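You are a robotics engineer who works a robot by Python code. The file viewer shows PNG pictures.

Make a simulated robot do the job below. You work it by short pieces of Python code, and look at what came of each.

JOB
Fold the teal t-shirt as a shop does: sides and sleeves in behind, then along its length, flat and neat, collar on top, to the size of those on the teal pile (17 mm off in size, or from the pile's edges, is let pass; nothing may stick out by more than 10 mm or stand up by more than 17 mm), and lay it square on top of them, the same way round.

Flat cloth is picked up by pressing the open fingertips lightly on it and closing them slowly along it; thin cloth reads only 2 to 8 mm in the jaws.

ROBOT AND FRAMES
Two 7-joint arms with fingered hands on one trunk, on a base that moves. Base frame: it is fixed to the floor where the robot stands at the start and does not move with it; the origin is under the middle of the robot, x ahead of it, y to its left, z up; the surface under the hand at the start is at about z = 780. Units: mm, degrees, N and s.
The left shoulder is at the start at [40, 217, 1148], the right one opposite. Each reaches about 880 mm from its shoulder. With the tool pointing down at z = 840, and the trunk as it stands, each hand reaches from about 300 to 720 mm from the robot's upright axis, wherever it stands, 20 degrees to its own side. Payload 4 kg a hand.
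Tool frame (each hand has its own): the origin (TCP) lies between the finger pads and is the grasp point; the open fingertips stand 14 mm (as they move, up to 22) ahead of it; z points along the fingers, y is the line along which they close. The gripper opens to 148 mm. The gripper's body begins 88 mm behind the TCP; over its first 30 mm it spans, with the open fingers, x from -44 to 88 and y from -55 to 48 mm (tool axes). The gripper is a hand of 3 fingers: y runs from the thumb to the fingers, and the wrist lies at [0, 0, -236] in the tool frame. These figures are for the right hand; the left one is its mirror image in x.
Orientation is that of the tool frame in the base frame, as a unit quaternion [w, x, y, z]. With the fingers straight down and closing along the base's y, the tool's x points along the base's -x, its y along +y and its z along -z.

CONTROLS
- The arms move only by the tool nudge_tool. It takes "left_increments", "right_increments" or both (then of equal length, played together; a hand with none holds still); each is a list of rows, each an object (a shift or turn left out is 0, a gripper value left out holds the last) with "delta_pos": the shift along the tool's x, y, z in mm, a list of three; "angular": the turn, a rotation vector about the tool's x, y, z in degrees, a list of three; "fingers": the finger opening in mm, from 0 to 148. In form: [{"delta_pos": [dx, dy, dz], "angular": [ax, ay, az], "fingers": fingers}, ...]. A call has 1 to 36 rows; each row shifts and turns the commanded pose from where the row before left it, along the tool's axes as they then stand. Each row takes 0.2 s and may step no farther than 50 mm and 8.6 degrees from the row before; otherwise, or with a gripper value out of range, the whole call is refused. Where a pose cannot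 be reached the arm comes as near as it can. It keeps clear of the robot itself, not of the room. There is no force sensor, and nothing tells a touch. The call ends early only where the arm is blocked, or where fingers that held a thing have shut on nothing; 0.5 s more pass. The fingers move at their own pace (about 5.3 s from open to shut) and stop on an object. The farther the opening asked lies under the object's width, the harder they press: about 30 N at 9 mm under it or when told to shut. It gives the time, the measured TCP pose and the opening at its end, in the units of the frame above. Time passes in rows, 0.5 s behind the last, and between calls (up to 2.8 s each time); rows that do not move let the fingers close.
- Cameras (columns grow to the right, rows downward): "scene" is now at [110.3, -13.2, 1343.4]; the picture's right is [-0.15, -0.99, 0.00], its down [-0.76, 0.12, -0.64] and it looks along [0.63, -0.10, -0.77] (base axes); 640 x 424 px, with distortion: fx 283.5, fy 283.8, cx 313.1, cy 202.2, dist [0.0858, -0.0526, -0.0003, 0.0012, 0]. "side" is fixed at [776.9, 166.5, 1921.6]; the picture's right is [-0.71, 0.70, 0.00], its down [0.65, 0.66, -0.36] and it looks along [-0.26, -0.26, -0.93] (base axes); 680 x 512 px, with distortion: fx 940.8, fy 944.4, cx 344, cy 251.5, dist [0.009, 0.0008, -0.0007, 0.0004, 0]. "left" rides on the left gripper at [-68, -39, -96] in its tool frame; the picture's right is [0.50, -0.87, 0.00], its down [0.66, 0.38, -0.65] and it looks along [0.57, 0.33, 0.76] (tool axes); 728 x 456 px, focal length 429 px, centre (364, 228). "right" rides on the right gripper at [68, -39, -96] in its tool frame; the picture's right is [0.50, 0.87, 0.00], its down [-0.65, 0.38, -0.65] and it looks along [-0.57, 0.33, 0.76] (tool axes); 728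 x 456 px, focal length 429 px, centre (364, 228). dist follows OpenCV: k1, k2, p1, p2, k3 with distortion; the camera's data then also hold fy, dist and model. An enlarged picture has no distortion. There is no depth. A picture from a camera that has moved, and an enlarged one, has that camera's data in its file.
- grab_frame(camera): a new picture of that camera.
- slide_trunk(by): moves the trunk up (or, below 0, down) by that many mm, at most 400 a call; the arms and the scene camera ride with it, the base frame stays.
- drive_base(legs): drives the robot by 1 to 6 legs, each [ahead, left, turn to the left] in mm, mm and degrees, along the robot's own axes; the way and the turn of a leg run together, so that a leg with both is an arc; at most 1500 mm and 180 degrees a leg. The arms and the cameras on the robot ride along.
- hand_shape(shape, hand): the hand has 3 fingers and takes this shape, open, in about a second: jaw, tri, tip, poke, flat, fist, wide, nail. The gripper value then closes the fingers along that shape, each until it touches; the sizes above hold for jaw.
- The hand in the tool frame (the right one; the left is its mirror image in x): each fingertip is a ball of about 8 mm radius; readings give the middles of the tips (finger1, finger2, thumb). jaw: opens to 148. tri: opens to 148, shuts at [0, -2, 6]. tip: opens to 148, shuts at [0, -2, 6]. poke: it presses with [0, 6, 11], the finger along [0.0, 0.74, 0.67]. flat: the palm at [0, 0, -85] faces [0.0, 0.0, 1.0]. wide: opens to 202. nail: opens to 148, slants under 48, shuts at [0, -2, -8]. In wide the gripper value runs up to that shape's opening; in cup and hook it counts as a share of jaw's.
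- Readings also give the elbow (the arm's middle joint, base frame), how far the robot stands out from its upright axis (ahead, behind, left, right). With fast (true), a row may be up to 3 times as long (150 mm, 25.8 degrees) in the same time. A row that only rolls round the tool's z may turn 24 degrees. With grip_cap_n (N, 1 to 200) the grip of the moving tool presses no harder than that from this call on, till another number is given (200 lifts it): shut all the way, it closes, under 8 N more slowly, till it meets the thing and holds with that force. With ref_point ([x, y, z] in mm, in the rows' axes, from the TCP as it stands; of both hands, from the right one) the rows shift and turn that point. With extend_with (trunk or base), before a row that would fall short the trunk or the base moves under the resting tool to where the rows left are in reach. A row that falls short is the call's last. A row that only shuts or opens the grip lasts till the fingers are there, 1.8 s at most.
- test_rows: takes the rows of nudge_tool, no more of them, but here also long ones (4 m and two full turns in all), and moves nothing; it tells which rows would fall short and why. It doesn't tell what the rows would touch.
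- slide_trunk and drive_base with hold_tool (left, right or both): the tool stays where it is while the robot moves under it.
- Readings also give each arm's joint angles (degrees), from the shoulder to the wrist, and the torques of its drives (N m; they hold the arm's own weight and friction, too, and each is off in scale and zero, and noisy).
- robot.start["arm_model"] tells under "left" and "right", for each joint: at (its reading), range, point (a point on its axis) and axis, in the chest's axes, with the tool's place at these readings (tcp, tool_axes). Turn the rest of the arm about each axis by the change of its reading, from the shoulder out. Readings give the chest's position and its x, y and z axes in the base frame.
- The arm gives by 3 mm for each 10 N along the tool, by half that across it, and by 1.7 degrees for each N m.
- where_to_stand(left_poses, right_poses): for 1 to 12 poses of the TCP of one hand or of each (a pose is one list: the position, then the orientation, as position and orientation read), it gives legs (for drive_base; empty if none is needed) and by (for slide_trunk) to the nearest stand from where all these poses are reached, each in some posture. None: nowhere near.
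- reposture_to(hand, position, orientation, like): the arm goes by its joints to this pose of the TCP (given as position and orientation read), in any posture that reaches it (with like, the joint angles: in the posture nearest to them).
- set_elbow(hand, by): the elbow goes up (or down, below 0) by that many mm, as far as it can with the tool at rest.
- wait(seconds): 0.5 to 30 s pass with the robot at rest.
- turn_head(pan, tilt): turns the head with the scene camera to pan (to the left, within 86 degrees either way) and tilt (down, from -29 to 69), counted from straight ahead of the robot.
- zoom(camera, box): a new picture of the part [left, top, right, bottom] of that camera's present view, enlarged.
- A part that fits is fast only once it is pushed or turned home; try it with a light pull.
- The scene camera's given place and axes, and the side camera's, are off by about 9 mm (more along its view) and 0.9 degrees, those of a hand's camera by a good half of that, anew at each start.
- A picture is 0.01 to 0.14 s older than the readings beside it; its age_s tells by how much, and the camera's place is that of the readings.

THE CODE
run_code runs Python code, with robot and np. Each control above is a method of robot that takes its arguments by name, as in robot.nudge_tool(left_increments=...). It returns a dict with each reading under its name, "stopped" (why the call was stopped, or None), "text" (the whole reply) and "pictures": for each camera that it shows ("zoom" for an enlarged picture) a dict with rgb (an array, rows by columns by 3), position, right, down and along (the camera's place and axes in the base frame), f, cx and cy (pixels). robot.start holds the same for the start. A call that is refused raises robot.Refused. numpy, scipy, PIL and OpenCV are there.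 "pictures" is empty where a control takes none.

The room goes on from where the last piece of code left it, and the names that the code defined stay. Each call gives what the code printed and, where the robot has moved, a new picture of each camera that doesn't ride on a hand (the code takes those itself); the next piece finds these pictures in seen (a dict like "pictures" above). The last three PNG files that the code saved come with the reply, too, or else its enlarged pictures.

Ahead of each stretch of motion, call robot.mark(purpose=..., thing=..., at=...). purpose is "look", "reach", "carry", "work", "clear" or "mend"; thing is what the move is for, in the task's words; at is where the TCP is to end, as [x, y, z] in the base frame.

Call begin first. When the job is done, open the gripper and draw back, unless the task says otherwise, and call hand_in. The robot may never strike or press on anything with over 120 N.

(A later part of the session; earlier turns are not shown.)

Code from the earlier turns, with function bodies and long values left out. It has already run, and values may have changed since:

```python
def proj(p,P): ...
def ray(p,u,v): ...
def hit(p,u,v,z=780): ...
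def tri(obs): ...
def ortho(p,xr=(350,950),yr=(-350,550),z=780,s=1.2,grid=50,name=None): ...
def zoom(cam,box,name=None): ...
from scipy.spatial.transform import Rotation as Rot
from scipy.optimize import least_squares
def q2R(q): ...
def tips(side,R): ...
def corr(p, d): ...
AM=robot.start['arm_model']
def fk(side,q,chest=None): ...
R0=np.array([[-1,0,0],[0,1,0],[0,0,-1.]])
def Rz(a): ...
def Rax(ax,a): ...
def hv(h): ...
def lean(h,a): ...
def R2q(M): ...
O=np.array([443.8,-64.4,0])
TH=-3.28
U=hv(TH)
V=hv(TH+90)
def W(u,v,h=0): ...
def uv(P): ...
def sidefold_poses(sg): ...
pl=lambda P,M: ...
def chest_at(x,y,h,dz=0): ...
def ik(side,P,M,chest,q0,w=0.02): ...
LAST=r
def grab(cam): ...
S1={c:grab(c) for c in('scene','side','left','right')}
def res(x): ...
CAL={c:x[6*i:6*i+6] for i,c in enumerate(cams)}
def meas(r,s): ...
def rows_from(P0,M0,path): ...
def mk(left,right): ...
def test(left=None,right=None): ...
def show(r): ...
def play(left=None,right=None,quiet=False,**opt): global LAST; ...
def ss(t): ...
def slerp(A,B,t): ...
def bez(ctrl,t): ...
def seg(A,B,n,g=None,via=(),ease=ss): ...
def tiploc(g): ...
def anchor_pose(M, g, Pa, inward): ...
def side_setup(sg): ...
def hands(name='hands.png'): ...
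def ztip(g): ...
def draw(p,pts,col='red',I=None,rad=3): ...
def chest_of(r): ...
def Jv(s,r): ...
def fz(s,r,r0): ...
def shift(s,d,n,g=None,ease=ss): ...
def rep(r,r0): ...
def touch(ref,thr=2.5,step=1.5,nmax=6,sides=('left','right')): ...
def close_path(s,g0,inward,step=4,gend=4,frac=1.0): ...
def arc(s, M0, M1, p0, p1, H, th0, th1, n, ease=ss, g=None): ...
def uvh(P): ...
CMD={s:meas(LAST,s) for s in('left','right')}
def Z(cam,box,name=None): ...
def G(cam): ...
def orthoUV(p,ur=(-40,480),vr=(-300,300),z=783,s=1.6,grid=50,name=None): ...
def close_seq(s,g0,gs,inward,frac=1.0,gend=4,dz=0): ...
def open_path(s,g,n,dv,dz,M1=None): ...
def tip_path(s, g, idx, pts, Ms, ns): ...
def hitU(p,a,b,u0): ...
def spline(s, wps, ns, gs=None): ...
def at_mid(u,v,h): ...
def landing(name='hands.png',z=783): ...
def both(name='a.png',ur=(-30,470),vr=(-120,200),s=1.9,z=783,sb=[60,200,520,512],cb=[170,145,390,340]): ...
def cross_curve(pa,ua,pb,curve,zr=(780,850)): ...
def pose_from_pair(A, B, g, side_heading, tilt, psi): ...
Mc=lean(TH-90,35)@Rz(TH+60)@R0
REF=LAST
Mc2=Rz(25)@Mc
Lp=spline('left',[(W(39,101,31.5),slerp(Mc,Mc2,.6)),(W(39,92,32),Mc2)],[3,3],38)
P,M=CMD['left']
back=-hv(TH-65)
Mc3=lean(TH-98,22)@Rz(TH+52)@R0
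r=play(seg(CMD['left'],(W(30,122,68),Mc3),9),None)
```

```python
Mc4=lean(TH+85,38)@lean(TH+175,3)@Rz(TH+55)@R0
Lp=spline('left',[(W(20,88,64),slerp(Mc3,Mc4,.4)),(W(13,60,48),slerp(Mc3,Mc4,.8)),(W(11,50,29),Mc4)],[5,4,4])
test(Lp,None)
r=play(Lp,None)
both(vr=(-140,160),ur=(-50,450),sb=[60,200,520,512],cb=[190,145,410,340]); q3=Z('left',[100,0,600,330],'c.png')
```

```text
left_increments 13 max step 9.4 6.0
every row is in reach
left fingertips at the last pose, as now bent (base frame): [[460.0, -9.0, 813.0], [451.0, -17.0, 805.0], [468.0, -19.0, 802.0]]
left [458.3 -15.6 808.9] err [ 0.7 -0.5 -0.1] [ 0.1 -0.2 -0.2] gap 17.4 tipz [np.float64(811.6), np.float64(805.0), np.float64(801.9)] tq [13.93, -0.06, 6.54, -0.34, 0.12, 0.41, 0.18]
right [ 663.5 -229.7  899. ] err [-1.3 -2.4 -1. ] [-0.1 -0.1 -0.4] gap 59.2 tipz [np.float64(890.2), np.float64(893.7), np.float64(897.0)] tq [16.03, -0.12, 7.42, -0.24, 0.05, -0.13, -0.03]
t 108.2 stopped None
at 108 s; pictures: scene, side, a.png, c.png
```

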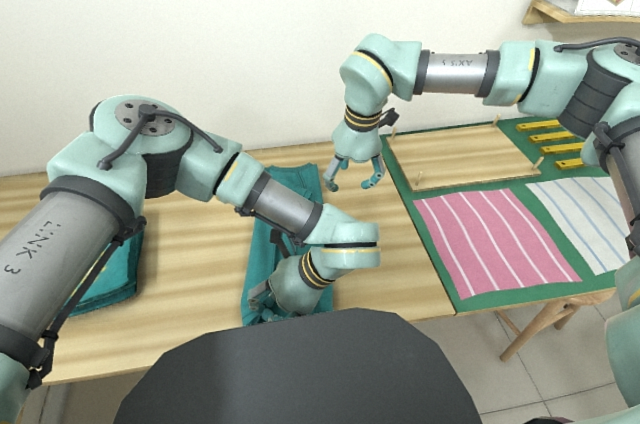

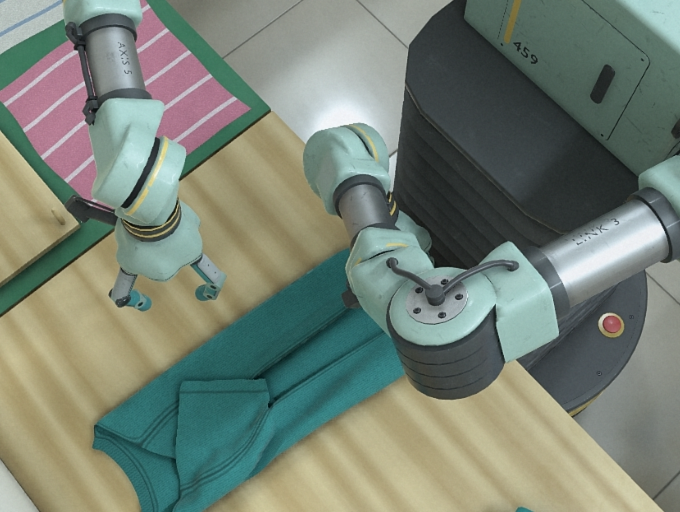

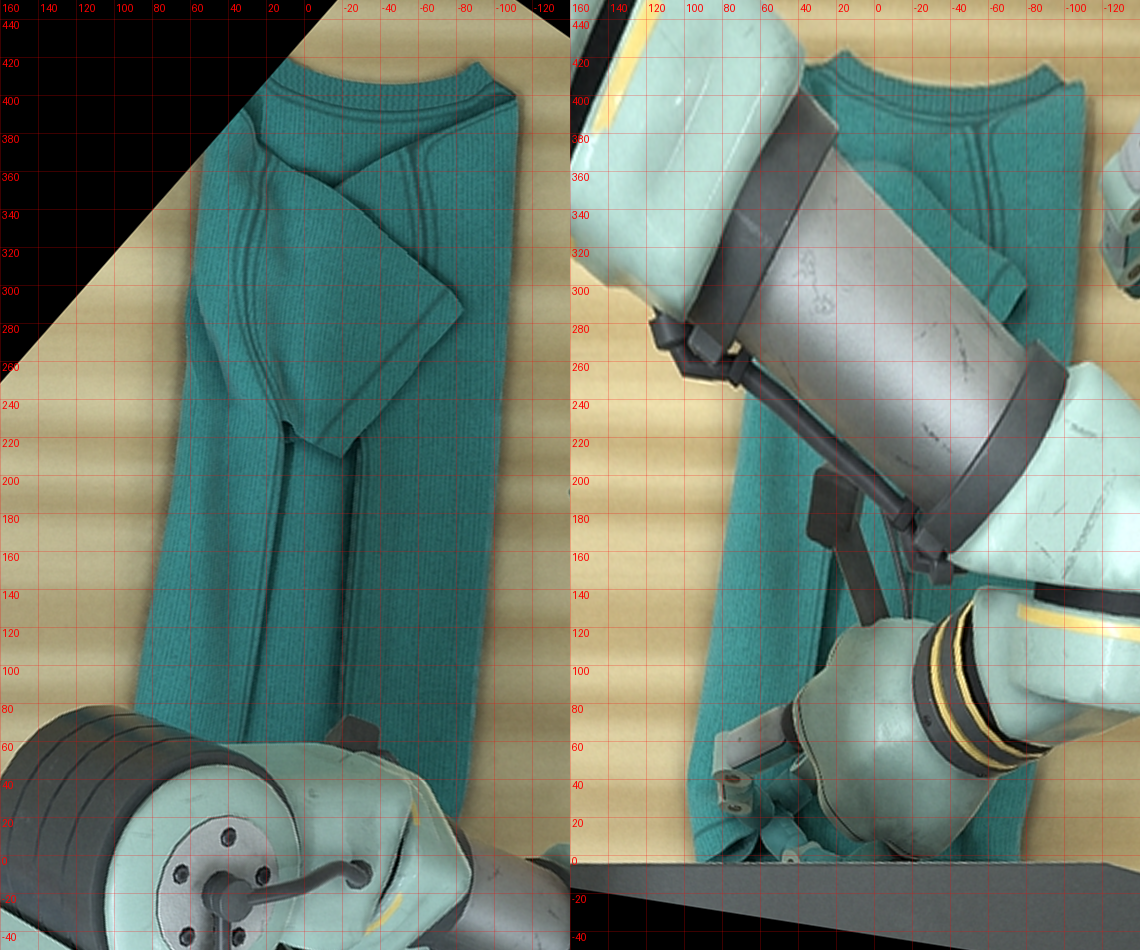

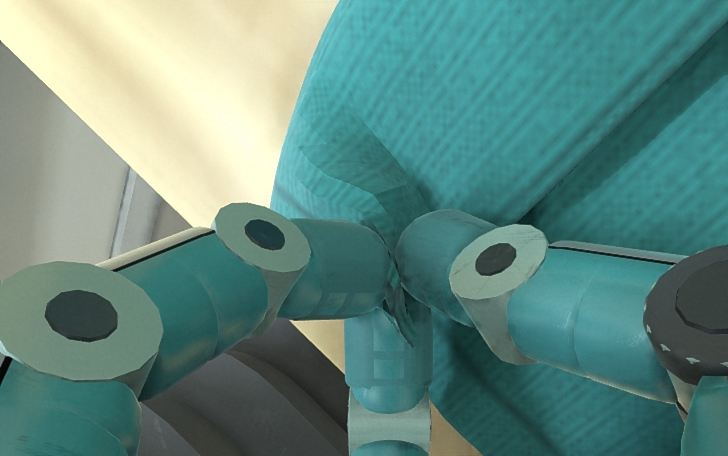

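```python
P,M=CMD['left']
Lp=spline('left',[(W(13,39,26),M)],[4])
Lp+=[(W(13,39-1.5*i,26+0.6*i),M,24.) for i in range(1,6)]
keep=CMD['left']; CMD['left']=Lp[-1][:2]
Mu=Rz(TH+55)@R0
Lp+=spline('left',[(W(13,12,48),M),(W(25,40,105),slerp(M,Mu,.6)),(W(60,170,120),Mu)],[3,4,6],[24,30,44]); CMD['left']=keep
test(Lp,None)
robot.mark(purpose='clear',thing='left hem corner',at=[float(t) for t in W(60,170,120)])
r=play(Lp,None)
both(vr=(-140,160),ur=(-50,450),sb=[60,200,520,512],cb=[190,145,410,340]); HL,HR=hands(); _=Z('scene',[225,250,345,335],'b.png')
```

```text
left_increments 22 max step 31.0 5.7
every row is in reach
left fingertips at the last pose, as now bent (base frame): [[516.0, 109.0, 898.0], [507.0, 98.0, 898.0], [523.0, 94.0, 897.0]]
left [513.3 101.2 899.5] err [-0.1 -0.7 -0.5] [-0.   0.1  0.2] gap 42.5 tipz [np.float64(893.7), np.float64(893.6), np.float64(894.2)] tq [12.93, -1.12, 7.22, -1.4, -0.14, 0.06, 0.16]
right [ 663.5 -228.7  899.2] err [-1.3 -1.4 -0.8] [-0.2  0.  -0.4] gap 59.2 tipz [np.float64(890.4), np.float64(893.8), np.float64(897.1)] tq [16.11, -0.55, 7.41, -0.31, 0.05, -0.16, -0.04]
t 113.9 stopped None
at 114 s; pictures: scene, side, a.png, hands.png, b.png
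```

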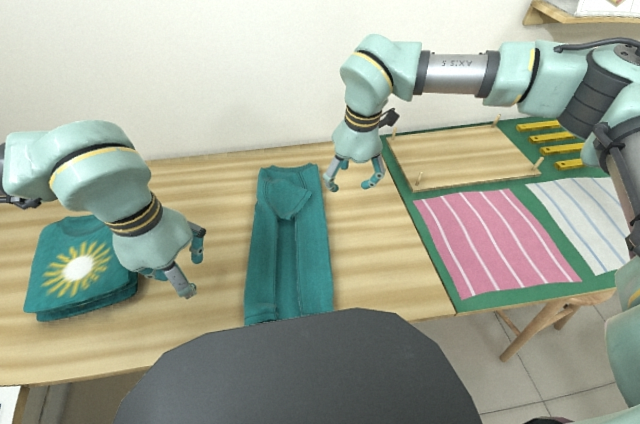

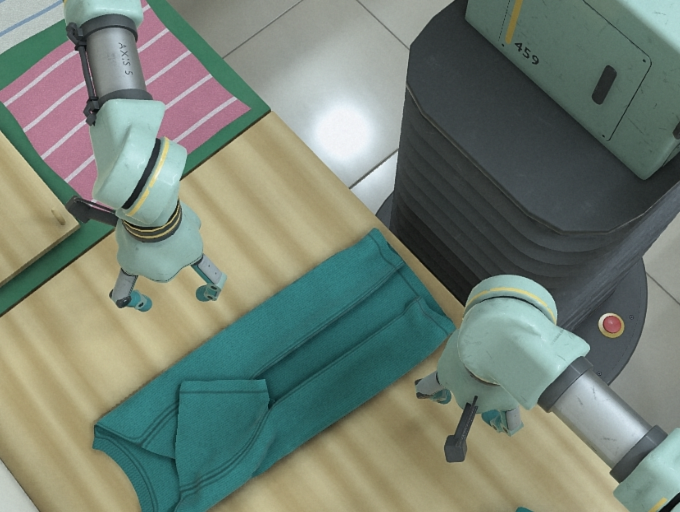

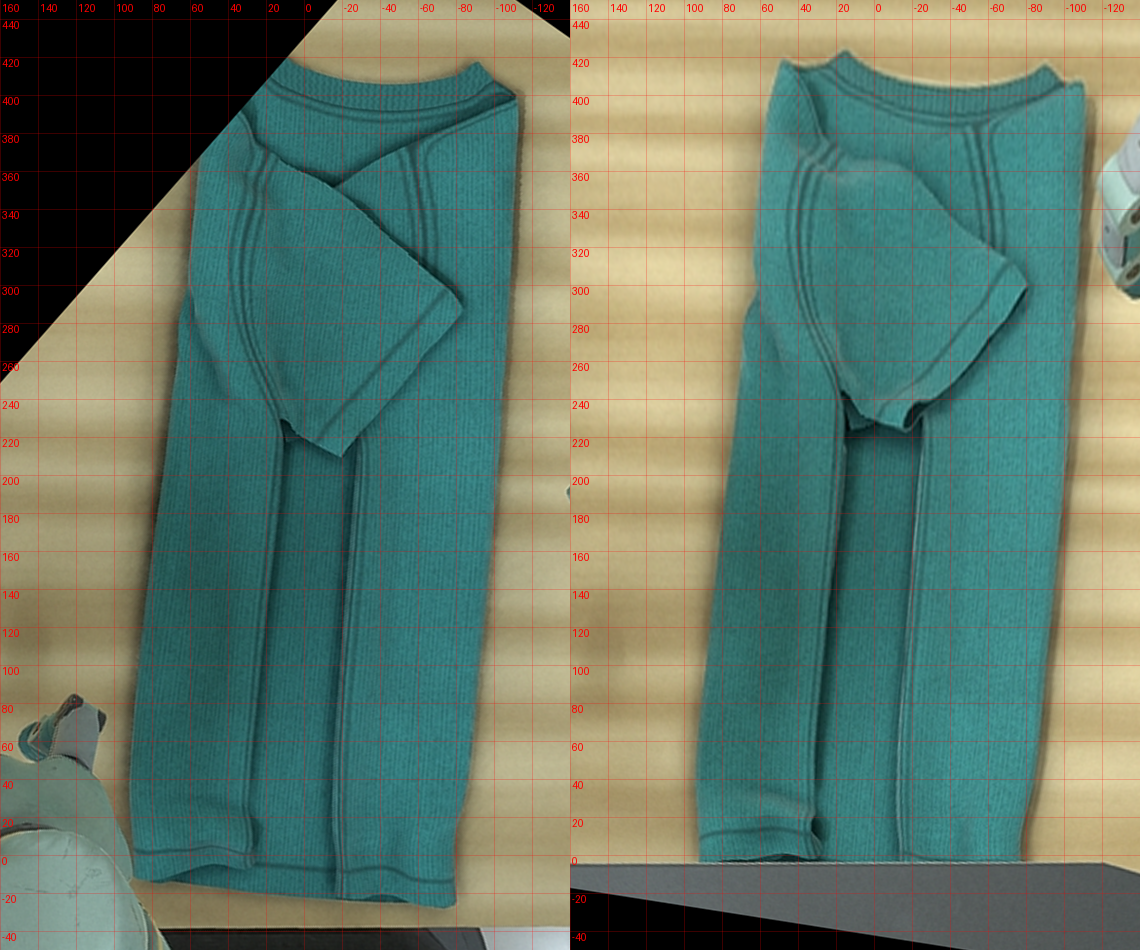

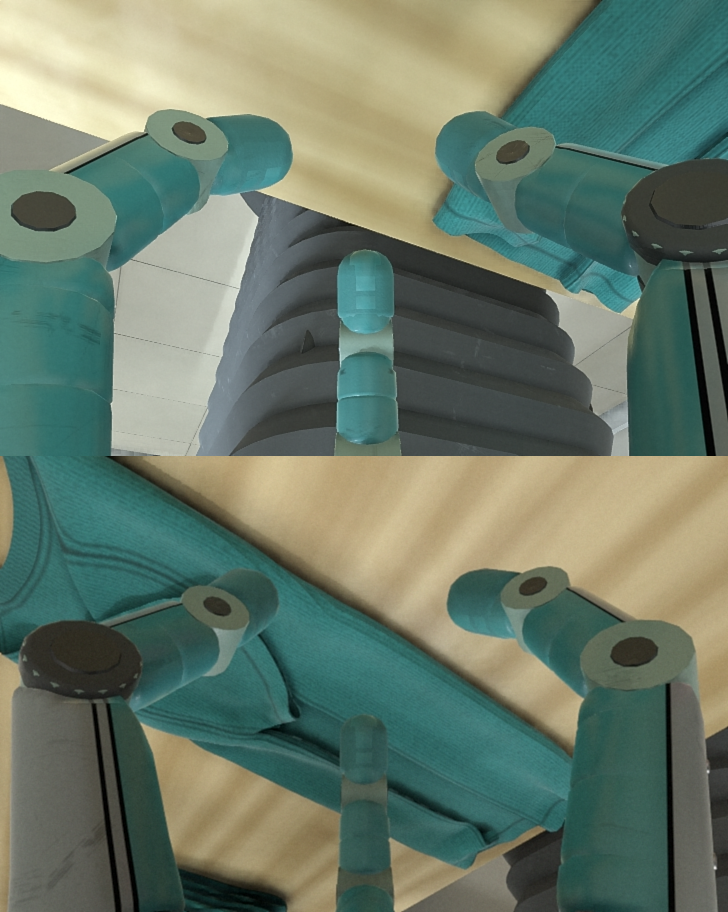

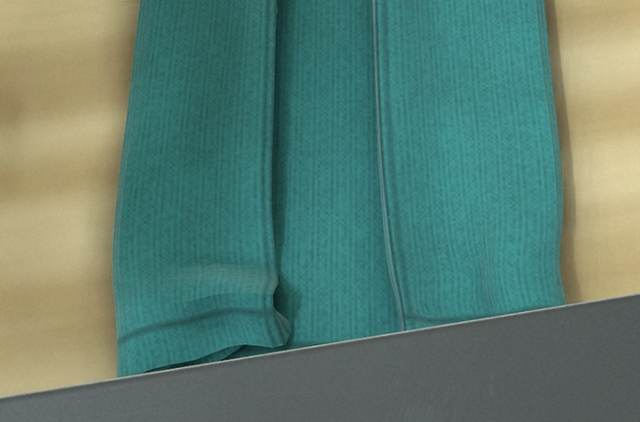

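```python
O0,U0,V0,TH0=O.copy(),U.copy(),V.copy(),TH
print(W(-19.5,7),TH0-5.5)
def segdist(a,b,c,d):
    ts=np.linspace(0,1,9)[:,None]; A=a+(b-a)*ts; B=c+(d-c)*ts
    return np.linalg.norm(A[:,None]-B[None],axis=2).min()
def caps(side,q,ch):
    P,M,p=fk(side,q,ch); sx=1 if side=='right' else -1; z=M[:,2]
    return {'upper':(p[1],p[3],58),'fore':(p[3],p[5],52),'wrist':(p[5],P-150*z,52),'palm':(P-130*z,P-95*z,50),'fing':(P-60*z,P-40*z,52),'cam':(P+M@[sx*45,-26,-125],P+M@[sx*88,-50,-105],18)}
def coldist(c,ch):
    # distance to the trunk column (rounded box) in chest axes
    best=1e9;bn=None
    for k,(a,b,r) in c.items():
        if k=='upper': a=(a+b)/2
        for t in np.linspace(0,1,7):
            x=ch[1].T@(a+(b-a)*t-ch[0]); d=np.array([max(abs(x[0])-160,0),max(abs(x[1])-100,0)]); h=np.linalg.norm(d)-60
            dz=x[2]+123; dd=(np.hypot(max(h,0),dz) if dz>0 else h)-r
            if dd<best: best,bn=dd,k
    return best,bn
def armgap(cl,cr):
    return min((segdist(a[0],a[1],b[0],b[1])-a[2]-b[2],ka,kb) for ka,a in cl.items() for kb,b in cr.items())
def sols(side,P,M,ch,n=24,seed=0):
    rng=np.random.default_rng(seed); lo,hi=np.array(AM[side]['range']).T; out=[]
    for i in range(n):
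        q0=np.array([50,30,-70,90,0,0,0.])+rng.uniform(-1,1,7)*[20,10,20,20,160,120,170]
        q,e=ik(side,P,M,ch,q0,w=0.05)
        if e<1.5 and not any(np.abs(q-o)[4:].max()<70 for o in out): out.append(q)
    return out
def follow(side,path,ch,q):
    qs=[];es=[]
    for P,M,*_ in path:
        q,e=ik(side,P,M,ch,q,w=0.08); qs.append(q);es.append(e)
    return np.array(qs),max(es)
# length fold with side clamps, in a frame with u along the strip
def foldB(sg,hd,Oo,t0=55,t1=48,fl=15,roll=170,psi=180):
    u=hv(hd);v=hv(hd+90); out=[]
    for th in np.linspace(0,1,13):
        ang=np.pi*th; P=Oo+u*(365-403-190*np.cos(ang))+v*sg*72+np.array([0,0,780+20+190*np.sin(ang)])
        tilt=t0+(t1-t0)*th+25*np.sin(ang); ps=psi+roll*th; ps=ps if sg>0 else -180-ps
        out.append((P,Rz(sg*(fl*th))@lean(hd-sg*90,tilt)@Rz(hd+ps)@R0))
    return out
for dz in(0,-150):
  ch=chest_at(-120,-35,-4,dz)
  for sg,side in((1,'left'),(-1,'right')):
    path=foldB(sg,-5,np.array([403,-60,0]))
    for q in sols(side,*path[0],ch,n=14):
        qs,e=follow(side,path,ch,q); print(dz,side,round(e,1),qs[0].round(0),qs[6].round(0),qs[-1].round(0),min(coldist(caps(side,x,ch),ch)[0] for x in qs).round(0))
print(LAST['left_joint angles'],LAST['right_joint angles'])
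```

```text
[424.73245269 -56.29576409 780.        ] -8.78
0 left 67.7 [ 52.  62. -92. 129. -98.  30. 128.] [ 74.  56. -87. 106. -35.  39. 172.] [  95.   20. -147.   78.   78.   18.  172.] 19.0
0 left 0.2 [  87.   52. -139.  129. -156.   -1. -153.] [ 113.   43. -147.  106. -123.  -47.  -46.] [  87.   13. -147.   41. -144.  -56.   79.] 19.0
0 left 0.1 [ 49.  62. -88. 129.  97. -32. -36.] [ 70.  56. -82. 106. 161. -40.  17.] [  76.   20. -104.   41.  164.  -58.  102.] 19.0
0 left 67.7 [  87.   53. -138.  129.  -25.    1.   75.] [ 104.   50. -131.  106.   16.   39.  128.] [  95.   20. -147.   78.   78.   18.  172.] 19.0
0 left 0.0 [  -0.    3.   11.  129.  144. -164.   14.] [  32.   11.    7.  106.  131. -123.   85.] [ 55.   6.  -8.  41.  87. -99. 125.] 12.0
0 right 60.8 [  27.   54.  -60.  131. -117.   50.  133.] [ 79.  54. -94. 109. -28.  29. 172.] [  95.   18. -147.   78.   82.   17.  172.] -11.0
0 right 0.3 [  76.   53. -125.  131. -142.   11. -172.] [ 113.   40. -147.  109. -114.  -43.  -55.] [  89.   13. -147.   47. -144.  -49.   77.] -11.0
0 right 60.8 [  75.   53. -123.  131.   48.  -12.    9.] [ 113.   40. -147.  109.   44.   43.  103.] [  95.   18. -147.   78.   82.   17.  172.] -11.0
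0 right 0.1 [  -2.   -2.    9.  131.  138. -164.   15.] [  31.    6.    7.  109.  126. -123.   88.] [  52.    3.   -4.   47.   82. -101.  129.] -11.0
-150 left 74.3 [ 73.  67. -86. 143. -93.  42. 143.] [ 112.   56. -112.  108.  -13.   40.  172.] [ 89.  28. -96.  57. 151. -63. 125.] 21.0
-150 left 0.1 [ 68.  67. -80. 143. 110. -45. -14.] [ 89.  57. -79. 108. 159. -46.  41.] [  94.   27. -109.   57.  163.  -59.  117.] 21.0
-150 left 0.0 [  21.   14.    7.  143.  164. -159.   52.] [  51.   13.    5.  108.  138. -126.  109.] [  62.   10.  -13.   57.  101. -116.  152.] 21.0
[94.6, 42.8, -98.1, 132.8, -122.4, 101.1, 23.8] [92.6, 34.9, -96.0, 98.8, -121.5, 96.2, 35.4]
at 114 s; pictures: none, as the robot has not moved
```

```python
def foldB(sg,hd,Oo,t0=45,t1=42,bulge=18,fl=15,roll=150,psi=-60,y0=0):
    u=hv(hd);v=hv(hd+90); out=[]
    for th in np.linspace(0,1,13):
        ang=np.pi*th; P=Oo+u*(365-403-190*np.cos(ang))+v*sg*72+np.array([0,0,780+20+190*np.sin(ang)])
        tilt=t0+(t1-t0)*th+bulge*np.sin(ang); ps=psi+roll*th; ps=ps if sg>0 else -180-ps
        out.append((P,Rz(sg*(y0+(fl-y0)*th))@lean(hd-sg*90,tilt)@Rz(hd+ps)@R0))
    return out
for bx in(-120,-90):
  ch=chest_at(bx,-35,-4,0)
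  for sg,side in((1,'left'),(-1,'right')):
    path=foldB(sg,-5,np.array([403,-60,0]))
    q0=np.array([70,45,-90,125,-130,60,-sg*90. if sg>0 else -115.])
    qs,e=follow(side,path,ch,q0); print(bx,side,round(e,1),min(coldist(caps(side,x,ch),ch) for x in qs))
    print(qs[::2].round(0))
# floor behind the robot, from earlier backward-looking hand pictures
HLb=G('left')
ortho(corr(S1['left'],CAL['left']),xr=(-1200,600),yr=(-900,1000),z=0,s=0.45,grid=200,name='a.png')
ortho(HLb,xr=(-1200,600),yr=(-900,1000),z=0,s=0.45,grid=200,name='b.png')
```

```text
-120 left 0.1 (np.float64(21.130042318748252), 'fing')
[[  57.   59.  -92.  134. -120.   43.  -92.]
 [  61.   64.  -81.  137. -101.   43.  -74.]
 [  66.   61.  -73.  127.  -83.   46.  -59.]
 [  71.   53.  -72.  108.  -75.   53.  -44.]
 [  75.   43.  -76.   85.  -73.   60.  -31.]
 [  76.   31.  -82.   62.  -73.   64.  -17.]
 [  73.   20.  -88.   43.  -75.   64.    2.]]
-120 right 0.2 (np.float64(16.485889408347646), 'fing')
[[  49.   54.  -83.  136. -131.   51.  -85.]
 [  51.   58.  -70.  139. -115.   50.  -62.]
 [  56.   56.  -60.  130.  -98.   53.  -46.]
 [  61.   48.  -58.  112.  -91.   59.  -33.]
 [  66.   39.  -61.   89.  -89.   65.  -22.]
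 [  69.   29.  -67.   66.  -91.   68.   -8.]
 [  67.   19.  -71.   47.  -95.   68.   11.]]
-90 left 0.1 (np.float64(-8.779743713868854), 'fing')
[[  54.   60.  -93.  139. -129.   44.  -86.]
 [  58.   66.  -82.  142. -108.   42.  -67.]
 [  64.   64.  -72.  133.  -87.   44.  -52.]
 [  69.   56.  -70.  115.  -78.   51.  -38.]
 [  73.   46.  -74.   94.  -76.   57.  -25.]
 [  74.   35.  -80.   73.  -77.   60.   -9.]
 [  72.   26.  -87.   58.  -81.   59.   14.]]
-90 right 3.1 (np.float64(-13.403854220571347), 'fing')
[[  45.   55.  -83.  141. -138.   53.  -81.]
 [  48.   60.  -70.  144. -119.   50.  -59.]
 [  53.   58.  -59.  136. -102.   52.  -41.]
 [  59.   51.  -56.  118.  -93.   58.  -28.]
 [  63.   42.  -59.   97.  -92.   64.  -16.]
 [  65.   33.  -64.   76.  -95.   67.   -1.]
 [  64.   25.  -69.   61. -101.   66.   20.]]
at 114 s; pictures: a.png, b.png
```

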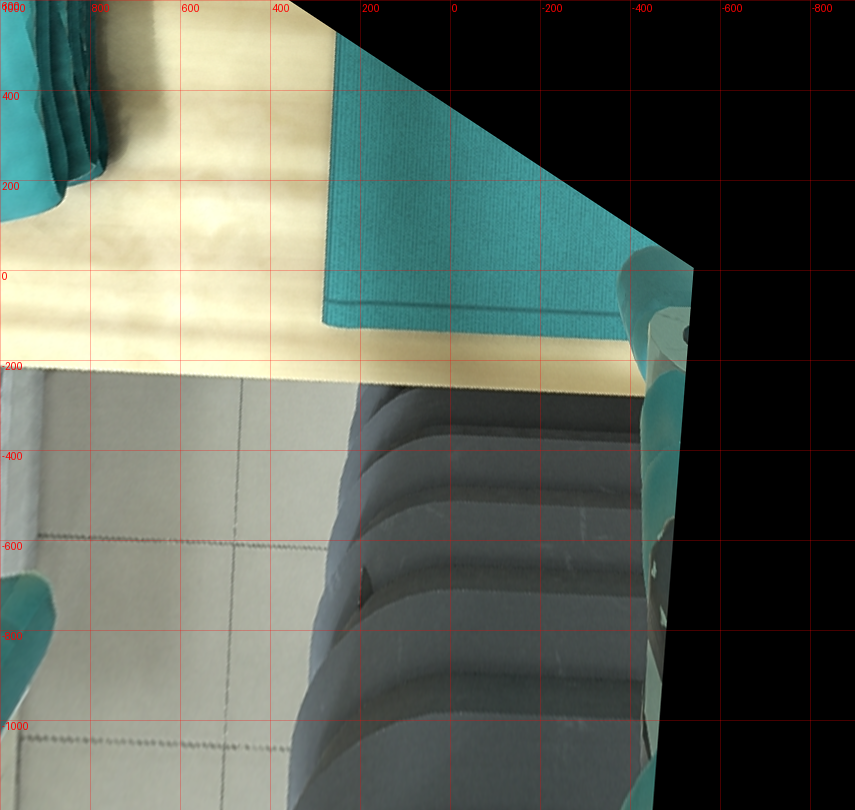

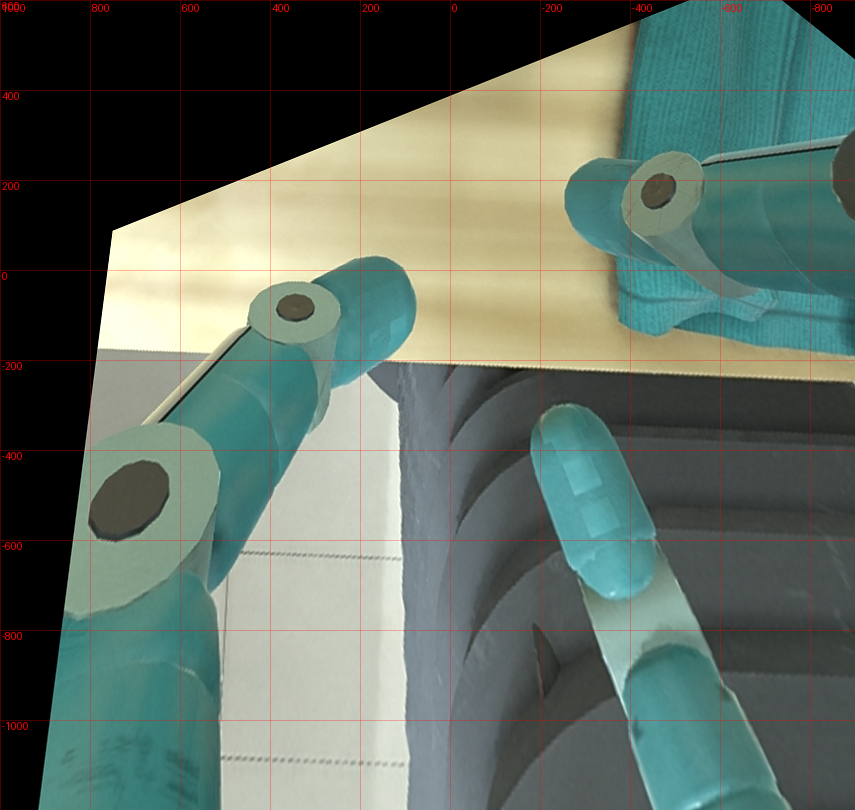

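```python
def handD(side,C,yaw,tau,piv,psi,half=68):
    # C centre between the clamps; yaw = heading of the packet's collar at pick-up, carried round; left hand holds the corner that starts on the right
    sg=-1 if side=='left' else 1
    P=np.array(C,float)+hv(yaw+90)*sg*half
    # pivot in the cloth's plane (about the hand's own normal): wrist towards the middle for piv>0
    M=lean(yaw,tau)@lean(yaw+sg*90,piv)@Rz(yaw+psi)@R0
    return P,M
KD=[ # C, yaw, tauL, tauR, piv
((390,-55,793),-4,100,55,12),((395,-55,850),-4,85,35,12),((392,-55,930),-6,68,12,12),((380,-55,1000),-14,58,-8,12),((365,-55,1020),-45,45,-25,8),((360,-50,1030),-90,28,-30,0),((375,-40,1040),-135,0,-30,-5),((400,-30,1045),-173,-25,-25,-8)]
def pathD(side,psi,K=KD,sub=2):
    out=[]
    for a,b in zip(K[:-1],K[1:]):
        for i in range(0 if not out else 1,sub+1):
            t=i/sub; C=(1-t)*np.array(a[0])+t*np.array(b[0]); y,tl,tr,pv=[(1-t)*a[k]+t*b[k] for k in(1,2,3,4)]
            out.append(handD(side,C,y,tl if side=='left' else tr,pv,psi))
    return out
ch=chest_at(-150,-25,-4,0); QS={}
for side in('left','right'):
    for psi in(-90,30,150):
        path=pathD(side,psi)
        for q in sols(side,*path[0],ch,n=10):
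            qs,e=follow(side,path,ch,q)
            if e<8: print(side,psi,round(e,1),qs[0].round(0),qs[8].round(0),qs[-1].round(0),'col',round(min(coldist(caps(side,x,ch),ch)[0] for x in qs))); QS.setdefault((side,psi),[]).append(qs)
```

```text
left -90 0.8 [   6.   -5.  -40.   81. -103.  -35.  117.] [  50.    1.  -29.  126.  107. -152.   87.] [  77.   22.  -49.  111.  136. -164.  -27.] col -114
left -90 3.3 [ -2. -20. -17.  81.  -1.  19. -31.] [  50.    1.  -29.  126.  107. -152.   87.] [  77.   22.  -49.  111.  136. -164.  -27.] col -118
left 150 0.8 [ 13.   2. -54.  81. -83. -49.  -4.] [  50.    1.  -29.  126.  107. -152.  -33.] [  77.   22.  -49.  111.  136. -164. -147.] col -104
left 150 5.1 [  -0.  -15.  -23.   81.   25.   21. -172.] [  50.    1.  -29.  126.  107. -152.  -33.] [  77.   22.  -49.  111.  136. -164. -147.] col -118
right 30 0.4 [  7. -23. -24. 103.  -3. -73. -88.] [  82.   -2.  -46.   51.  136. -142.   30.] [  88.   22.  -67.  100.  112. -115.  159.] col -118
right 150 0.4 [  21.   -3.  -47.  103.    8.  -86. -172.] [  82.   -2.  -46.   51.  136. -142.  -90.] [  88.   22.  -67.  100.  112. -115.   39.] col -90
at 114 s; pictures: none, as the robot has not moved
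```

```python
def rodr(a,t):
    K=np.array([[0,-a[2],a[1]],[a[2],0,-a[0]],[-a[1],a[0],0]]); return np.eye(3)+np.sin(t)*K+(1-np.cos(t))*K@K
AMn={s:dict(p=np.array(AM[s]['point']),a=np.array(AM[s]['axis'])/np.linalg.norm(AM[s]['axis'],axis=1)[:,None],at=np.array(AM[s]['at']),tcp=np.array(AM[s]['tcp']),ax=np.array(AM[s]['tool_axes']).T) for s in AM}
def fk(side,q,chest=None):
    m=AMn[side]; R=np.eye(3); t=np.zeros(3); pts=np.zeros((7,3)); d=np.radians(np.asarray(q)-m['at'])
    for i in range(7):
        p=m['p'][i]; pts[i]=R@p+t; Ri=rodr(m['a'][i],d[i]); t=R@(p-Ri@p)+t; R=R@Ri
    P=R@m['tcp']+t; M=R@m['ax']
    if chest is not None: c,C=chest; P=C@P+c; M=C@M; pts=pts@C.T+c
    return P,M,pts
def balls(side,q,ch):
    P,M,p=fk(side,q,ch); sx=1 if side=='right' else -1; z=M[:,2]
    B=[(p[1]*.4+p[3]*.6,55),(p[3],72),(p[3]*.67+p[5]*.33,52),(p[3]*.33+p[5]*.67,48),(p[5],62),(P-175*z,45),(P-112*z,50),(P-48*z,52),(P+M@[sx*80,-46,-108],22)]
    return P,M,np.array([b[0] for b in B]),np.array([b[1] for b in B])
def cold(X,r,ch):
    x=(X-ch[0])@ch[1]; h=np.hypot(np.maximum(np.abs(x[:,0])-160,0),np.maximum(np.abs(x[:,1])-100,0))-60; dz=x[:,2]+123
    return np.where(dz>0,np.hypot(np.maximum(h,0),dz),h)-r
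def ik2(TL,TR,ch,q0,w=0.05,clear=30):
    lo=np.r_[np.array(AM['left']['range'])[:,0],np.array(AM['right']['range'])[:,0]]+3; hi=np.r_[np.array(AM['left']['range'])[:,1],np.array(AM['right']['range'])[:,1]]-3
    q0=np.clip(q0,lo+.01,hi-.01); info={}
    def f(q):
        r=[];B=[]
        for s,T,qq in(('left',TL,q[:7]),('right',TR,q[7:])):
            P,M,X,rad=balls(s,qq,ch); E=M@T[1].T; r+=[P-T[0],200*Rot.from_matrix(E).as_rotvec()]; B.append((X,rad))
        info['e']=np.linalg.norm(np.concatenate(r))
        c=np.r_[cold(*B[0],ch),cold(*B[1],ch)]; dd=np.linalg.norm(B[0][0][:,None]-B[1][0][None],axis=2)-B[0][1][:,None]-B[1][1][None]
        info['col']=c.min(); info['arm']=dd.min(); info['pair']=np.unravel_index(dd.argmin(),dd.shape)
        return np.concatenate(r+[0.3*np.maximum(clear-c,0),0.3*np.maximum(clear-dd,0).ravel(),w*(q-q0),0.02*(q[[2,9]]+80)])
    s=least_squares(f,q0,bounds=(lo,hi),max_nfev=25); f(s.x); return s.x,dict(info)
def follow2(PL,PR,ch,q,show_=1):
    qs=[]
    for i,(a,b) in enumerate(zip(PL,PR)):
        q,inf=ik2(a,b,ch[i] if isinstance(ch,list) else ch,q); qs.append(q)
        if show_ and i%show_==0: print(i,q[:7].round(0),q[7:].round(0),'e %.1f col %.0f arm %.0f'%(inf['e'],inf['col'],inf['arm']),tuple(int(k) for k in inf['pair']))
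    return qs
np.set_printoptions(linewidth=200,suppress=True)
qnat=np.array([60,35,-85,115,-130,100,0,60,35,-85,115,-130,100,0.])
for bx,dz in((-200,-100),(-200,0)):
    ch=chest_at(bx,-22,-4,dz); print('base',bx,dz)
    PL=pathD('left',-90); PR=pathD('right',-90)
    # go backwards from the natural, uncrossed end
    q0=qnat.copy(); q0[6]=-10; q0[13]=100
    follow2(PL[::-1],PR[::-1],ch,ik2(PL[-1],PR[-1],ch,q0,w=0.01)[0])
```

```text
base -200 -100
0 [ 106.   25.  -76.   90. -138.  120.   33.] [ 109.   19.  -81.   78. -121.  103.   17.] e 0.0 col 178 arm 45 (7, 7)
1 [ 109.   20.  -78.   83. -136.  132.   45.] [ 106.   20.  -79.   75. -116.   98.   -4.] e 0.0 col 174 arm 43 (7, 7)
2 [ 107.   18.  -74.   79. -134.  140.   61.] [ 104.   20.  -77.   69. -109.   97.  -27.] e 0.0 col 168 arm 42 (7, 7)
3 [  98.   17.  -61.   81. -134.  142.   87.] [ 104.   13.  -78.   54. -103.  102.  -60.] e 0.1 col 152 arm 41 (7, 7)
4 [  85.   15.  -43.   92. -141.  139.  117.] [ 105.    4.  -82.   33. -100.  114.  -96.] e 0.2 col 120 arm 40 (7, 7)
5 [  78.   12.  -36.  102. -152.  135.  142.] [ 107.   -8.  -87.   11. -103.  126. -132.] e 10.2 col 94 arm 27 (7, 7)
6 [  74.   11.  -39.  111. -161.  125.  169.] [ 107.  -11.  -89.   11. -104.  130. -154.] e 19.1 col 83 arm 16 (7, 7)
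7 [  71.   11.  -37.  107. -161.  118.  169.] [ 107.  -14.  -91.   11. -108.  129. -168.] e 50.2 col 75 arm -3 (7, 7)
8 [  67.   11.  -35.  105. -161.  108.  169.] [ 110.  -11. -103.   25.  -92.  117. -169.] e 93.2 col 66 arm -17 (6, 7)
9 [  53.   11.  -31.  109. -161.   91.  169.] [ 109.   -7. -100.   39.  -96.  106. -162.] e 107.0 col 46 arm -23 (6, 7)
10 [  39.    9.  -27.  109. -161.   70.  169.] [ 106.    1.  -96.   62. -105.   92. -145.] e 116.0 col 30 arm -24 (6, 7)
11 [  20.   -4.  -18.  106. -161.   44.  152.] [ 101.    6.  -96.   81. -122.   82. -127.] e 102.4 col -45 arm 0 (6, 7)
12 [  13.  -10.  -17.  101. -161.   26.  146.] [  96.    8. -100.   93. -142.   80. -113.] e 75.0 col -87 arm 7 (7, 7)
13 [  11.  -10.  -20.   96. -161.   12.  148.] [  93.    8. -105.  100. -161.   82. -101.] e 55.5 col -88 arm 8 (7, 7)
14 [ 36.  10. -74.  92. -42. -71. 109.] [ 114.  -13. -144.  101. -161.   61.  -49.] e 10.6 col 22 arm 23 (7, 7)
base -200 0
0 [  94.   28.  -75.   99. -146.  115.   40.] [  98.   22.  -83.   87. -127.   95.   25.] e 0.0 col 154 arm 45 (7, 7)
1 [  96.   22.  -76.   93. -143.  128.   53.] [  96.   23.  -81.   84. -121.   90.    4.] e 0.0 col 152 arm 43 (7, 7)
2 [  93.   20.  -71.   90. -140.  135.   69.] [  94.   23.  -79.   78. -113.   87.  -20.] e 0.0 col 141 arm 42 (7, 7)
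3 [  84.   19.  -58.   91. -140.  137.   92.] [  94.   17.  -79.   64. -104.   91.  -52.] e 0.1 col 120 arm 41 (7, 7)
4 [  72.   17.  -43.  100. -146.  133.  118.] [ 95.  10. -81.  48. -99. 100. -85.] e 0.1 col 90 arm 40 (7, 7)
5 [  63.   13.  -36.  108. -158.  130.  141.] [  97.   -2.  -86.   27. -100.  112. -121.] e 0.3 col 65 arm 35 (7, 7)
6 [  61.   14.  -42.  114. -161.  114.  169.] [  98.  -11.  -90.   11. -103.  122. -152.] e 10.8 col 64 arm 22 (7, 7)
7 [  55.   13.  -38.  111. -161.  104.  169.] [  98.  -15.  -92.   11. -106.  121. -166.] e 52.5 col 54 arm 2 (7, 7)
8 [  46.   12.  -32.  109. -161.   90.  169.] [  98.  -10.  -90.   28. -108.  114. -167.] e 93.6 col 43 arm -15 (6, 7)
9 [  34.   10.  -29.  108. -161.   70.  169.] [  94.   -2.  -87.   52. -116.  101. -151.] e 101.5 col 31 arm -16 (6, 7)
10 [  21.    1.  -22.  103. -161.   49.  160.] [  90.    3.  -87.   69. -125.   93. -141.] e 102.9 col -13 arm -6 (6, 7)
11 [  12.   -7.  -18.   98. -161.   30.  150.] [  84.    7.  -89.   82. -141.   86. -128.] e 78.7 col -67 arm 5 (7, 7)
12 [  10.   -9.  -20.   90. -161.   12.  152.] [  78.    8.  -93.   90. -160.   83. -118.] e 55.4 col -82 arm 7 (7, 7)
13 [ 36.   9. -78.  85. -39. -71. 115.] [  98.   -3. -134.   94. -161.   60.  -67.] e 1.9 col 19 arm 20 (7, 7)
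14 [ 42.   7. -95.  73. -40. -83. 139.] [  98.  -14. -144.   89. -161.   62.  -57.] e 28.5 col 12 arm 30 (7, 7)
at 114 s; pictures: none, as the robot has not moved
```

```python
def handD2(side,C,yaw,tau,piv,psi,dz=0,half=68):
    P,M=handD(side,C,yaw,tau,piv,psi,half); return P+np.array([0,0,dz]),M
# C, yaw, tauL, tauR, pivL, pivR, dz(right-left)/2
KD2=[((398,-55,818),-8,55,0,8,12,25),((398,-55,880),-14,48,-8,10,12,10),((392,-50,950),-25,42,-14,10,12,0),((380,-45,1000),-50,36,-22,6,8,0),((372,-40,1025),-90,25,-28,0,0,0),((380,-30,1040),-135,0,-28,-5,-5,0),((400,-20,1045),-170,-22,-25,-8,-8,0)]
def pathD2(side,psi,K,sub=2):
    out=[]
    for a,b in zip(K[:-1],K[1:]):
        for i in range(0 if not out else 1,sub+1):
            t=i/sub; C=(1-t)*np.array(a[0])+t*np.array(b[0]); y,tl,tr,pl_,pr,dz=[(1-t)*a[k]+t*b[k] for k in range(1,7)]
            out.append(handD2(side,C,y,tl,pl_,psi,-dz) if side=='left' else handD2(side,C,y,tr,pr,psi,dz))
    return out
for B,dz in(((-125,-35,-4),0),((-115,-110,12),0),((-115,-110,12),-80)):
    ch=chest_at(*B,dz); print('base',B,dz)
    PL=pathD2('left',-150,KD2); PR=pathD2('right',-150,KD2)
    q0=qnat.copy(); q0[6]=-20; q0[13]=80
    qs=follow2(PL[::-1],PR[::-1],ch,ik2(PL[-1],PR[-1],ch,q0,w=0.01)[0],show_=2)
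```

```text
base (-125, -35, -4) 0
0 [  99.   34.  -79.  116. -139.  117.   -6.] [  95.   23.  -77.  104. -134.  104.   92.] e 0.0 col 151 arm 45 (7, 7)
2 [  94.   27.  -71.  108. -131.  132.   23.] [  92.   25.  -75.   95. -120.   93.   53.] e 0.0 col 148 arm 42 (7, 7)
4 [  73.   23.  -48.  115. -137.  130.   73.] [  92.   16.  -77.   73. -104.   97.   -5.] e 0.1 col 109 arm 39 (7, 7)
6 [  64.   18.  -48.  125. -161.  125.  113.] [  94.    5.  -84.   60. -102.  103.  -50.] e 0.1 col 77 arm 29 (7, 7)
8 [  81.   23.  -84.  123. -161.   93.  169.] [  92.    3.  -88.   61. -104.  100.  -70.] e 4.5 col 102 arm 21 (7, 7)
10 [  75.   20.  -87.  112. -161.   86.  169.] [  87.    2.  -91.   64. -109.   95.  -77.] e 52.4 col 85 arm 13 (6, 6)
12 [  70.   17.  -91.  101. -161.   78.  169.] [  96.   -2. -116.   69.  -86.   68.  -72.] e 95.1 col 76 arm 7 (6, 7)
base (-115, -110, 12) 0
0 [  98.   26.  -79.  108. -134.  109.  -17.] [  96.   31.  -77.  114. -139.  113.  105.] e 0.0 col 162 arm 45 (7, 7)
2 [  96.   19.  -75.  101. -128.  127.   11.] [  92.   36.  -74.  108. -126.   97.   69.] e 0.0 col 147 arm 42 (7, 7)
4 [  77.   18.  -53.  107. -130.  125.   61.] [  91.   30.  -76.   89. -109.   93.   14.] e 0.1 col 100 arm 39 (7, 7)
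6 [  64.   12.  -48.  118. -153.  121.  102.] [  93.   20.  -82.   76. -104.   98.  -30.] e 0.1 col 60 arm 29 (7, 7)
8 [  70.   16.  -72.  120. -161.   96.  147.] [  91.   16.  -87.   76. -106.   96.  -51.] e 0.9 col 76 arm 23 (7, 7)
10 [  75.   15.  -91.  112. -161.   76.  169.] [  87.   15.  -90.   78. -111.   91.  -58.] e 32.8 col 81 arm 16 (7, 7)
12 [  68.   13.  -94.  101. -161.   66.  169.] [  83.   14.  -93.   82. -120.   87.  -57.] e 75.0 col 62 arm 3 (6, 7)
base (-115, -110, 12) -80
0 [ 107.   24.  -78.  101. -127.  113.  -23.] [ 107.   30.  -76.  107. -131.  116.  100.] e 0.0 col 184 arm 45 (7, 7)
2 [ 107.   18.  -76.   93. -121.  130.    5.] [ 102.   34.  -73.  102. -120.  103.   64.] e 0.0 col 174 arm 42 (7, 7)
4 [  88.   17.  -53.  101. -123.  127.   61.] [ 100.   28.  -75.   83. -105.  101.   10.] e 0.1 col 126 arm 39 (7, 7)
6 [  76.   12.  -47.  115. -144.  122.  106.] [ 101.   18.  -82.   71. -101.  106.  -34.] e 0.1 col 87 arm 29 (7, 7)
8 [  73.   11.  -59.  120. -161.  112.  136.] [  99.   15.  -86.   73. -103.  103.  -55.] e 0.9 col 73 arm 23 (7, 7)
10 [  82.   14.  -86.  118. -161.   87.  169.] [  95.   15.  -88.   78. -108.   98.  -60.] e 18.4 col 96 arm 20 (7, 7)
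12 [  76.   13.  -91.  109. -161.   79.  169.] [  91.   15.  -91.   85. -117.   93.  -58.] e 64.3 col 80 arm 8 (6, 7)
at 114 s; pictures: none, as the robot has not moved
```

```python
ch=chest_at(-125,-50,0,0)
PR=pathD2('right',-150,KD2)
for psi in(-150,-90,-30,30,90,150):
    PL=pathD2('left',psi,KD2); seen_=[]
    for q5,q6 in((-40,-80),(-150,80),(150,80)):
        for q7 in(-120,0,120):
            q0=np.array([65,15,-85,105,q5,q6,q7,87,2,-91,64,-109,95,-77.])
            q,inf=ik2(PL[0],PR[0],ch,q0,w=0.01)
            if inf['e']>3 or any(np.abs(q-o)[4:7].max()<50 for o in seen_): continue
            seen_.append(q); qs=[];infs=[]
            for a_,b_ in zip(PL,PR):
                q,inf=ik2(a_,b_,ch,q); qs.append(q); infs.append(inf)
            print(psi,'emax %.1f col %.0f arm %.0f'%(max(i['e'] for i in infs),min(i['col'] for i in infs),min(i['arm'] for i in infs)),qs[0][:7].round(0),qs[6][:7].round(0),qs[-1][:7].round(0))
```

```text
-150 emax 0.9 col 30 arm 23 [ 42.  11. -78. 109.  24. -97.  42.] [  75.   23.  -62.  123.  101. -103.   12.] [  80.   24.  -53.  113.  136. -156.  -89.]
-150 emax 70.8 col 11 arm 19 [  65.   11. -105.  109.  154.   98. -169.] [ 125.   19. -126.  122.   83.  -31.    9.] [ 107.   32.  -91.  113.  116. -101. -118.]
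-150 emax 115.6 col 13 arm 23 [ 42.  11. -78. 109. 145.  97. 163.] [ 53.   3. -32. 123. 161. 161.  71.] [ 69.  21. -46. 119. 161. 161. -55.]
-90 emax 0.9 col 30 arm 23 [ 42.  11. -78. 109.  24. -97. 102.] [  75.   23.  -62.  123.  101. -103.   72.] [  80.   24.  -53.  113.  136. -156.  -29.]
-90 emax 192.2 col 11 arm 26 [  49.   12.  -85.  109.  147.   98. -130.] [  66.   13.  -69.  140.  161.  137. -169.] [ 132.   25. -124.  113.  115.  -65.  -72.]
-30 emax 63.5 col 41 arm 23 [  65.   11. -105.  109.   34.  -98. -169.] [ 138.    7. -144.  125.   19.  -11. -169.] [ 144.   12. -144.  130. -130.   42. -169.]
-30 emax 0.9 col 30 arm 23 [ 42.  11. -78. 109.  24. -97. 162.] [  75.   23.  -62.  123.  101. -103.  132.] [  80.   24.  -53.  113.  136. -156.   31.]
-30 emax 200.7 col 13 arm 23 [ 46.  12. -82. 109. 146.  98. -73.] [  53.    3.  -32.  123.  161.  161. -169.] [ 121.   31. -144.  141.  161.   73. -163.]
30 emax 196.7 col 33 arm 23 [  46.   12.  -82.  109.   25.  -98. -134.] [  77.   24.  -65.  123.  100.  -99. -168.] [ 109.    2. -112.  141.  131. -161. -169.]
30 emax 128.1 col 13 arm 23 [ 42.  11. -78. 109. 145.  97. -17.] [  53.    3.  -32.  123.  161.  161. -109.] [  89.   26.  -90.  141.  161.  143. -169.]
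150 emax 0.9 col 30 arm 23 [ 42.  11. -78. 109.  24. -97. -18.] [  75.   23.  -62.  123.  101. -103.  -48.] [  80.   24.  -53.  113.  136. -156. -149.]
150 emax 115.6 col 13 arm 23 [ 42.  11. -78. 109. 145.  97. 103.] [ 53.   3. -32. 123. 161. 161.  11.] [  69.   21.  -46.  119.  161.  161. -115.]
at 114 s; pictures: none, as the robot has not moved
```

```python
def interp_keys(K,sub):
    out=[np.array(K[0],float)]
    for a,b in zip(K[:-1],K[1:]):
        for i in range(1,sub+1): out.append(np.array(a,float)*(1-i/sub)+np.array(b,float)*i/sub)
    return out
# x,y,z, yaw, tauL,tauR, pivL,pivR, dz, base x,y,h
B1=(-165,-40,0); B2=(45,95,15)
KK=[(392,-55,792,-4,80,80,10,10,0,*B1),(395,-55,810,-5,80,22,10,12,18,*B1),(390,-55,875,-10,62,8,10,12,8,*B1),(372,-52,945,-22,48,-2,10,10,0,*B1),(350,-48,995,-50,36,-14,6,6,0,*B1),(335,-42,1020,-90,22,-24,0,0,0,*B1),(345,-30,1035,-135,-5,-28,-4,-4,0,*B1),(380,-10,1045,-173,-28,-28,-8,-8,0,*B1),
(735,342,1035,-173,-35,-35,-8,-8,0,*B2),(680,335,960,-173,-42,-42,-8,-8,0,*B2),(565,320,858,-173,-62,-62,-10,-10,0,*B2)]
def plan(KK,psiL,psiR,sub=2):
    ks=interp_keys(KK,sub); PL=[handD2('left',k[:3],k[3],k[4],k[6],psiL,-k[8]) for k in ks]; PR=[handD2('right',k[:3],k[3],k[5],k[7],psiR,k[8]) for k in ks]
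    for i in range(sub):   # left waits off to its side while the right clamps
        w=1-i/sub; PL[i]=(PL[sub][0]+w*np.array([-40,330,-20]),PL[sub][1])
    return PL,PR,[chest_at(*k[9:12],0) for k in ks]
for psiR in(-90,30,150):
    PL,PR,chs=plan(KK,-90,psiR); seen_=[]
    for q5,q6 in((-20,-80),(-150,80)):
        for q7 in(-120,0,120):
            q0=np.array([40,30,-75,110,0,-70,100,40,11,-78,109,q5,q6,q7.__float__()])
            q,inf=ik2(PL[0],PR[0],chs[0],q0,w=0.01)
            if inf['e']>3 or any(np.abs(q-o)[11:].max()<50 for o in seen_): continue
            seen_.append(q); qs=[];infs=[]
            for a_,b_,c_ in zip(PL,PR,chs):
                q,inf=ik2(a_,b_,c_,q); qs.append(q); infs.append(inf)
            print(psiR,'emax %.1f@%d col %.0f arm %.0f'%(max(i['e'] for i in infs),np.argmax([i['e'] for i in infs]),min(i['col'] for i in infs),min(i['arm'] for i in infs)),*[qs[k][7:].round(0) for k in(0,6,14,-1)])
```

```text
-90 emax 123.6@16 col 23 arm -10 [  51.    8. -102.   92.    0. -102.  136.] [  86.    5.  -76.   70.  120. -111.  122.] [ 129.   27. -144.  109.  161.   -3.  169.] [ 59.  14. -90. 112. 137. 117.  53.]
30 emax 8.7@6 col 23 arm -14 [  51.    8. -102.   92.    0. -102.   16.] [  87.    4.  -76.   68.  122. -112.    1.] [109.  26. -96. 106. 107. -85. 159.] [  42.   11.  -70.  112.   23. -112.  169.]
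150 emax 7.7@1 col 23 arm -14 [  51.    8. -102.   92.    0. -102. -104.] [  86.    5.  -77.   70.  120. -111. -118.] [109.  26. -96. 106. 107. -85.  39.] [  71.   13. -105.  112.   44. -117.   88.]
at 114 s; pictures: none, as the robot has not moved
```

```python
B1=(-160,-70,5); B2=(45,95,15)
KK=[(392,-55,792,-4,80,80,10,6,0,*B1),(398,-55,812,-6,80,15,6,6,20,*B1),(392,-55,875,-12,64,0,6,6,8,*B1),(372,-52,940,-25,48,-10,6,6,0,*B1),(350,-48,990,-50,36,-18,3,3,0,*B1),(335,-42,1015,-90,20,-24,-2,-2,0,*B1),(345,-30,1035,-135,-8,-28,-6,-6,0,*B1),(380,-10,1045,-173,-30,-30,-8,-8,0,*B1),
(735,342,1035,-173,-38,-38,-8,-8,0,*B2),(680,335,960,-173,-44,-44,-8,-8,0,*B2),(565,320,858,-173,-53,-53,-10,-10,0,*B2)]
PL,PR,chs=plan(KK,-90,150)
q0=np.array([40,30,-75,110,0,-70,100,51,8,-102,92,0,-102,-104.])
qs=follow2(PL,PR,chs,ik2(PL[0],PR[0],chs[0],q0,w=0.01)[0])
```

```text
0 [ 27.  54. -73. 107. -46. -46. 127.] [  52.    6. -104.   90.   11. -116.  -95.] e 1.3 col 14 arm 98 (8, 4)
1 [ 30.  33. -76. 107. -29. -62. 109.] [  61.    9.  -86.   99.   51. -113. -109.] e 7.6 col 33 arm -14 (7, 7)
2 [ 45.   9. -94.  93. -13. -85. 120.] [  68.    6.  -72.   82.   89. -113. -125.] e 0.8 col 20 arm 47 (7, 7)
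3 [ 50.  11. -90. 105.   5. -88. 110.] [  72.    5.  -71.   75.  100. -115. -124.] e 0.0 col 32 arm 41 (7, 7)
4 [ 55.  12. -85. 112.  24. -94. 104.] [  76.    4.  -70.   68.  111. -118. -124.] e 0.0 col 40 arm 36 (7, 7)
5 [ 62.  15. -82. 119.  44. -96. 100.] [  80.    4.  -71.   64.  119. -120. -118.] e 0.0 col 58 arm 32 (7, 7)
6 [ 71.  17. -79. 121.  64. -96.  96.] [  84.    4.  -71.   62.  127. -120. -112.] e 0.0 col 80 arm 30 (7, 7)
7 [ 77.  20. -76. 122.  79. -91.  82.] [  87.    6.  -73.   60.  133. -119. -102.] e 0.0 col 97 arm 32 (7, 7)
8 [ 82.  22. -74. 120.  96. -90.  68.] [  90.    9.  -75.   62.  138. -116.  -91.] e 0.0 col 91 arm 34 (7, 7)
9 [ 85.  24. -72. 115. 115. -96.  45.] [  91.   15.  -76.   68.  137. -109.  -75.] e 0.1 col 101 arm 37 (7, 7)
10 [  89.   23.  -72.  111.  129. -105.   27.] [  92.   22.  -78.   79.  133. -100.  -57.] e 0.0 col 124 arm 40 (7, 7)
11 [  95.   20.  -76.  105.  139. -119.   10.] [ 94.  29. -80.  90. 125. -91. -35.] e 0.1 col 147 arm 41 (7, 7)
12 [  97.   20.  -76.  108.  138. -131.   -6.] [ 97.  33. -83. 102. 115. -86.  -6.] e 0.1 col 150 arm 43 (7, 7)
13 [  91.   22.  -69.  111.  130. -138.  -24.] [101.  33. -87. 108. 107. -87.  21.] e 0.1 col 141 arm 44 (7, 7)
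14 [  79.   24.  -54.  114.  116. -142.  -52.] [106.  28. -93. 111. 104. -92.  49.] e 0.1 col 120 arm 45 (7, 7)
15 [  73.   22.  -44.   96.   95. -127.  -89.] [102.  19. -92.  92.  97. -90.  44.] e 0.1 col 106 arm 45 (7, 7)
16 [  77.   18.  -44.   69.   80. -101. -125.] [ 98.   8. -91.  67.  90. -84.  33.] e 0.1 col 103 arm 45 (7, 7)
17 [  70.   23.  -47.   83.   77.  -97. -119.] [ 95.  12. -93.  79.  81. -85.  44.] e 0.0 col 104 arm 45 (7, 7)
18 [  63.   28.  -50.   93.   71.  -92. -116.] [ 91.  13. -95.  89.  73. -89.  55.] e 0.0 col 109 arm 45 (7, 7)
19 [  52.   36.  -51.  109.   60.  -85. -110.] [ 83.  15. -97. 103.  62. -99.  71.] e 0.1 col 99 arm 47 (7, 7)
20 [  40.   42.  -53.  120.   44.  -76. -107.] [  74.   14. -101.  112.   53. -111.   83.] e 0.1 col 73 arm 49 (7, 7)
at 114 s; pictures: none, as the robot has not moved
```

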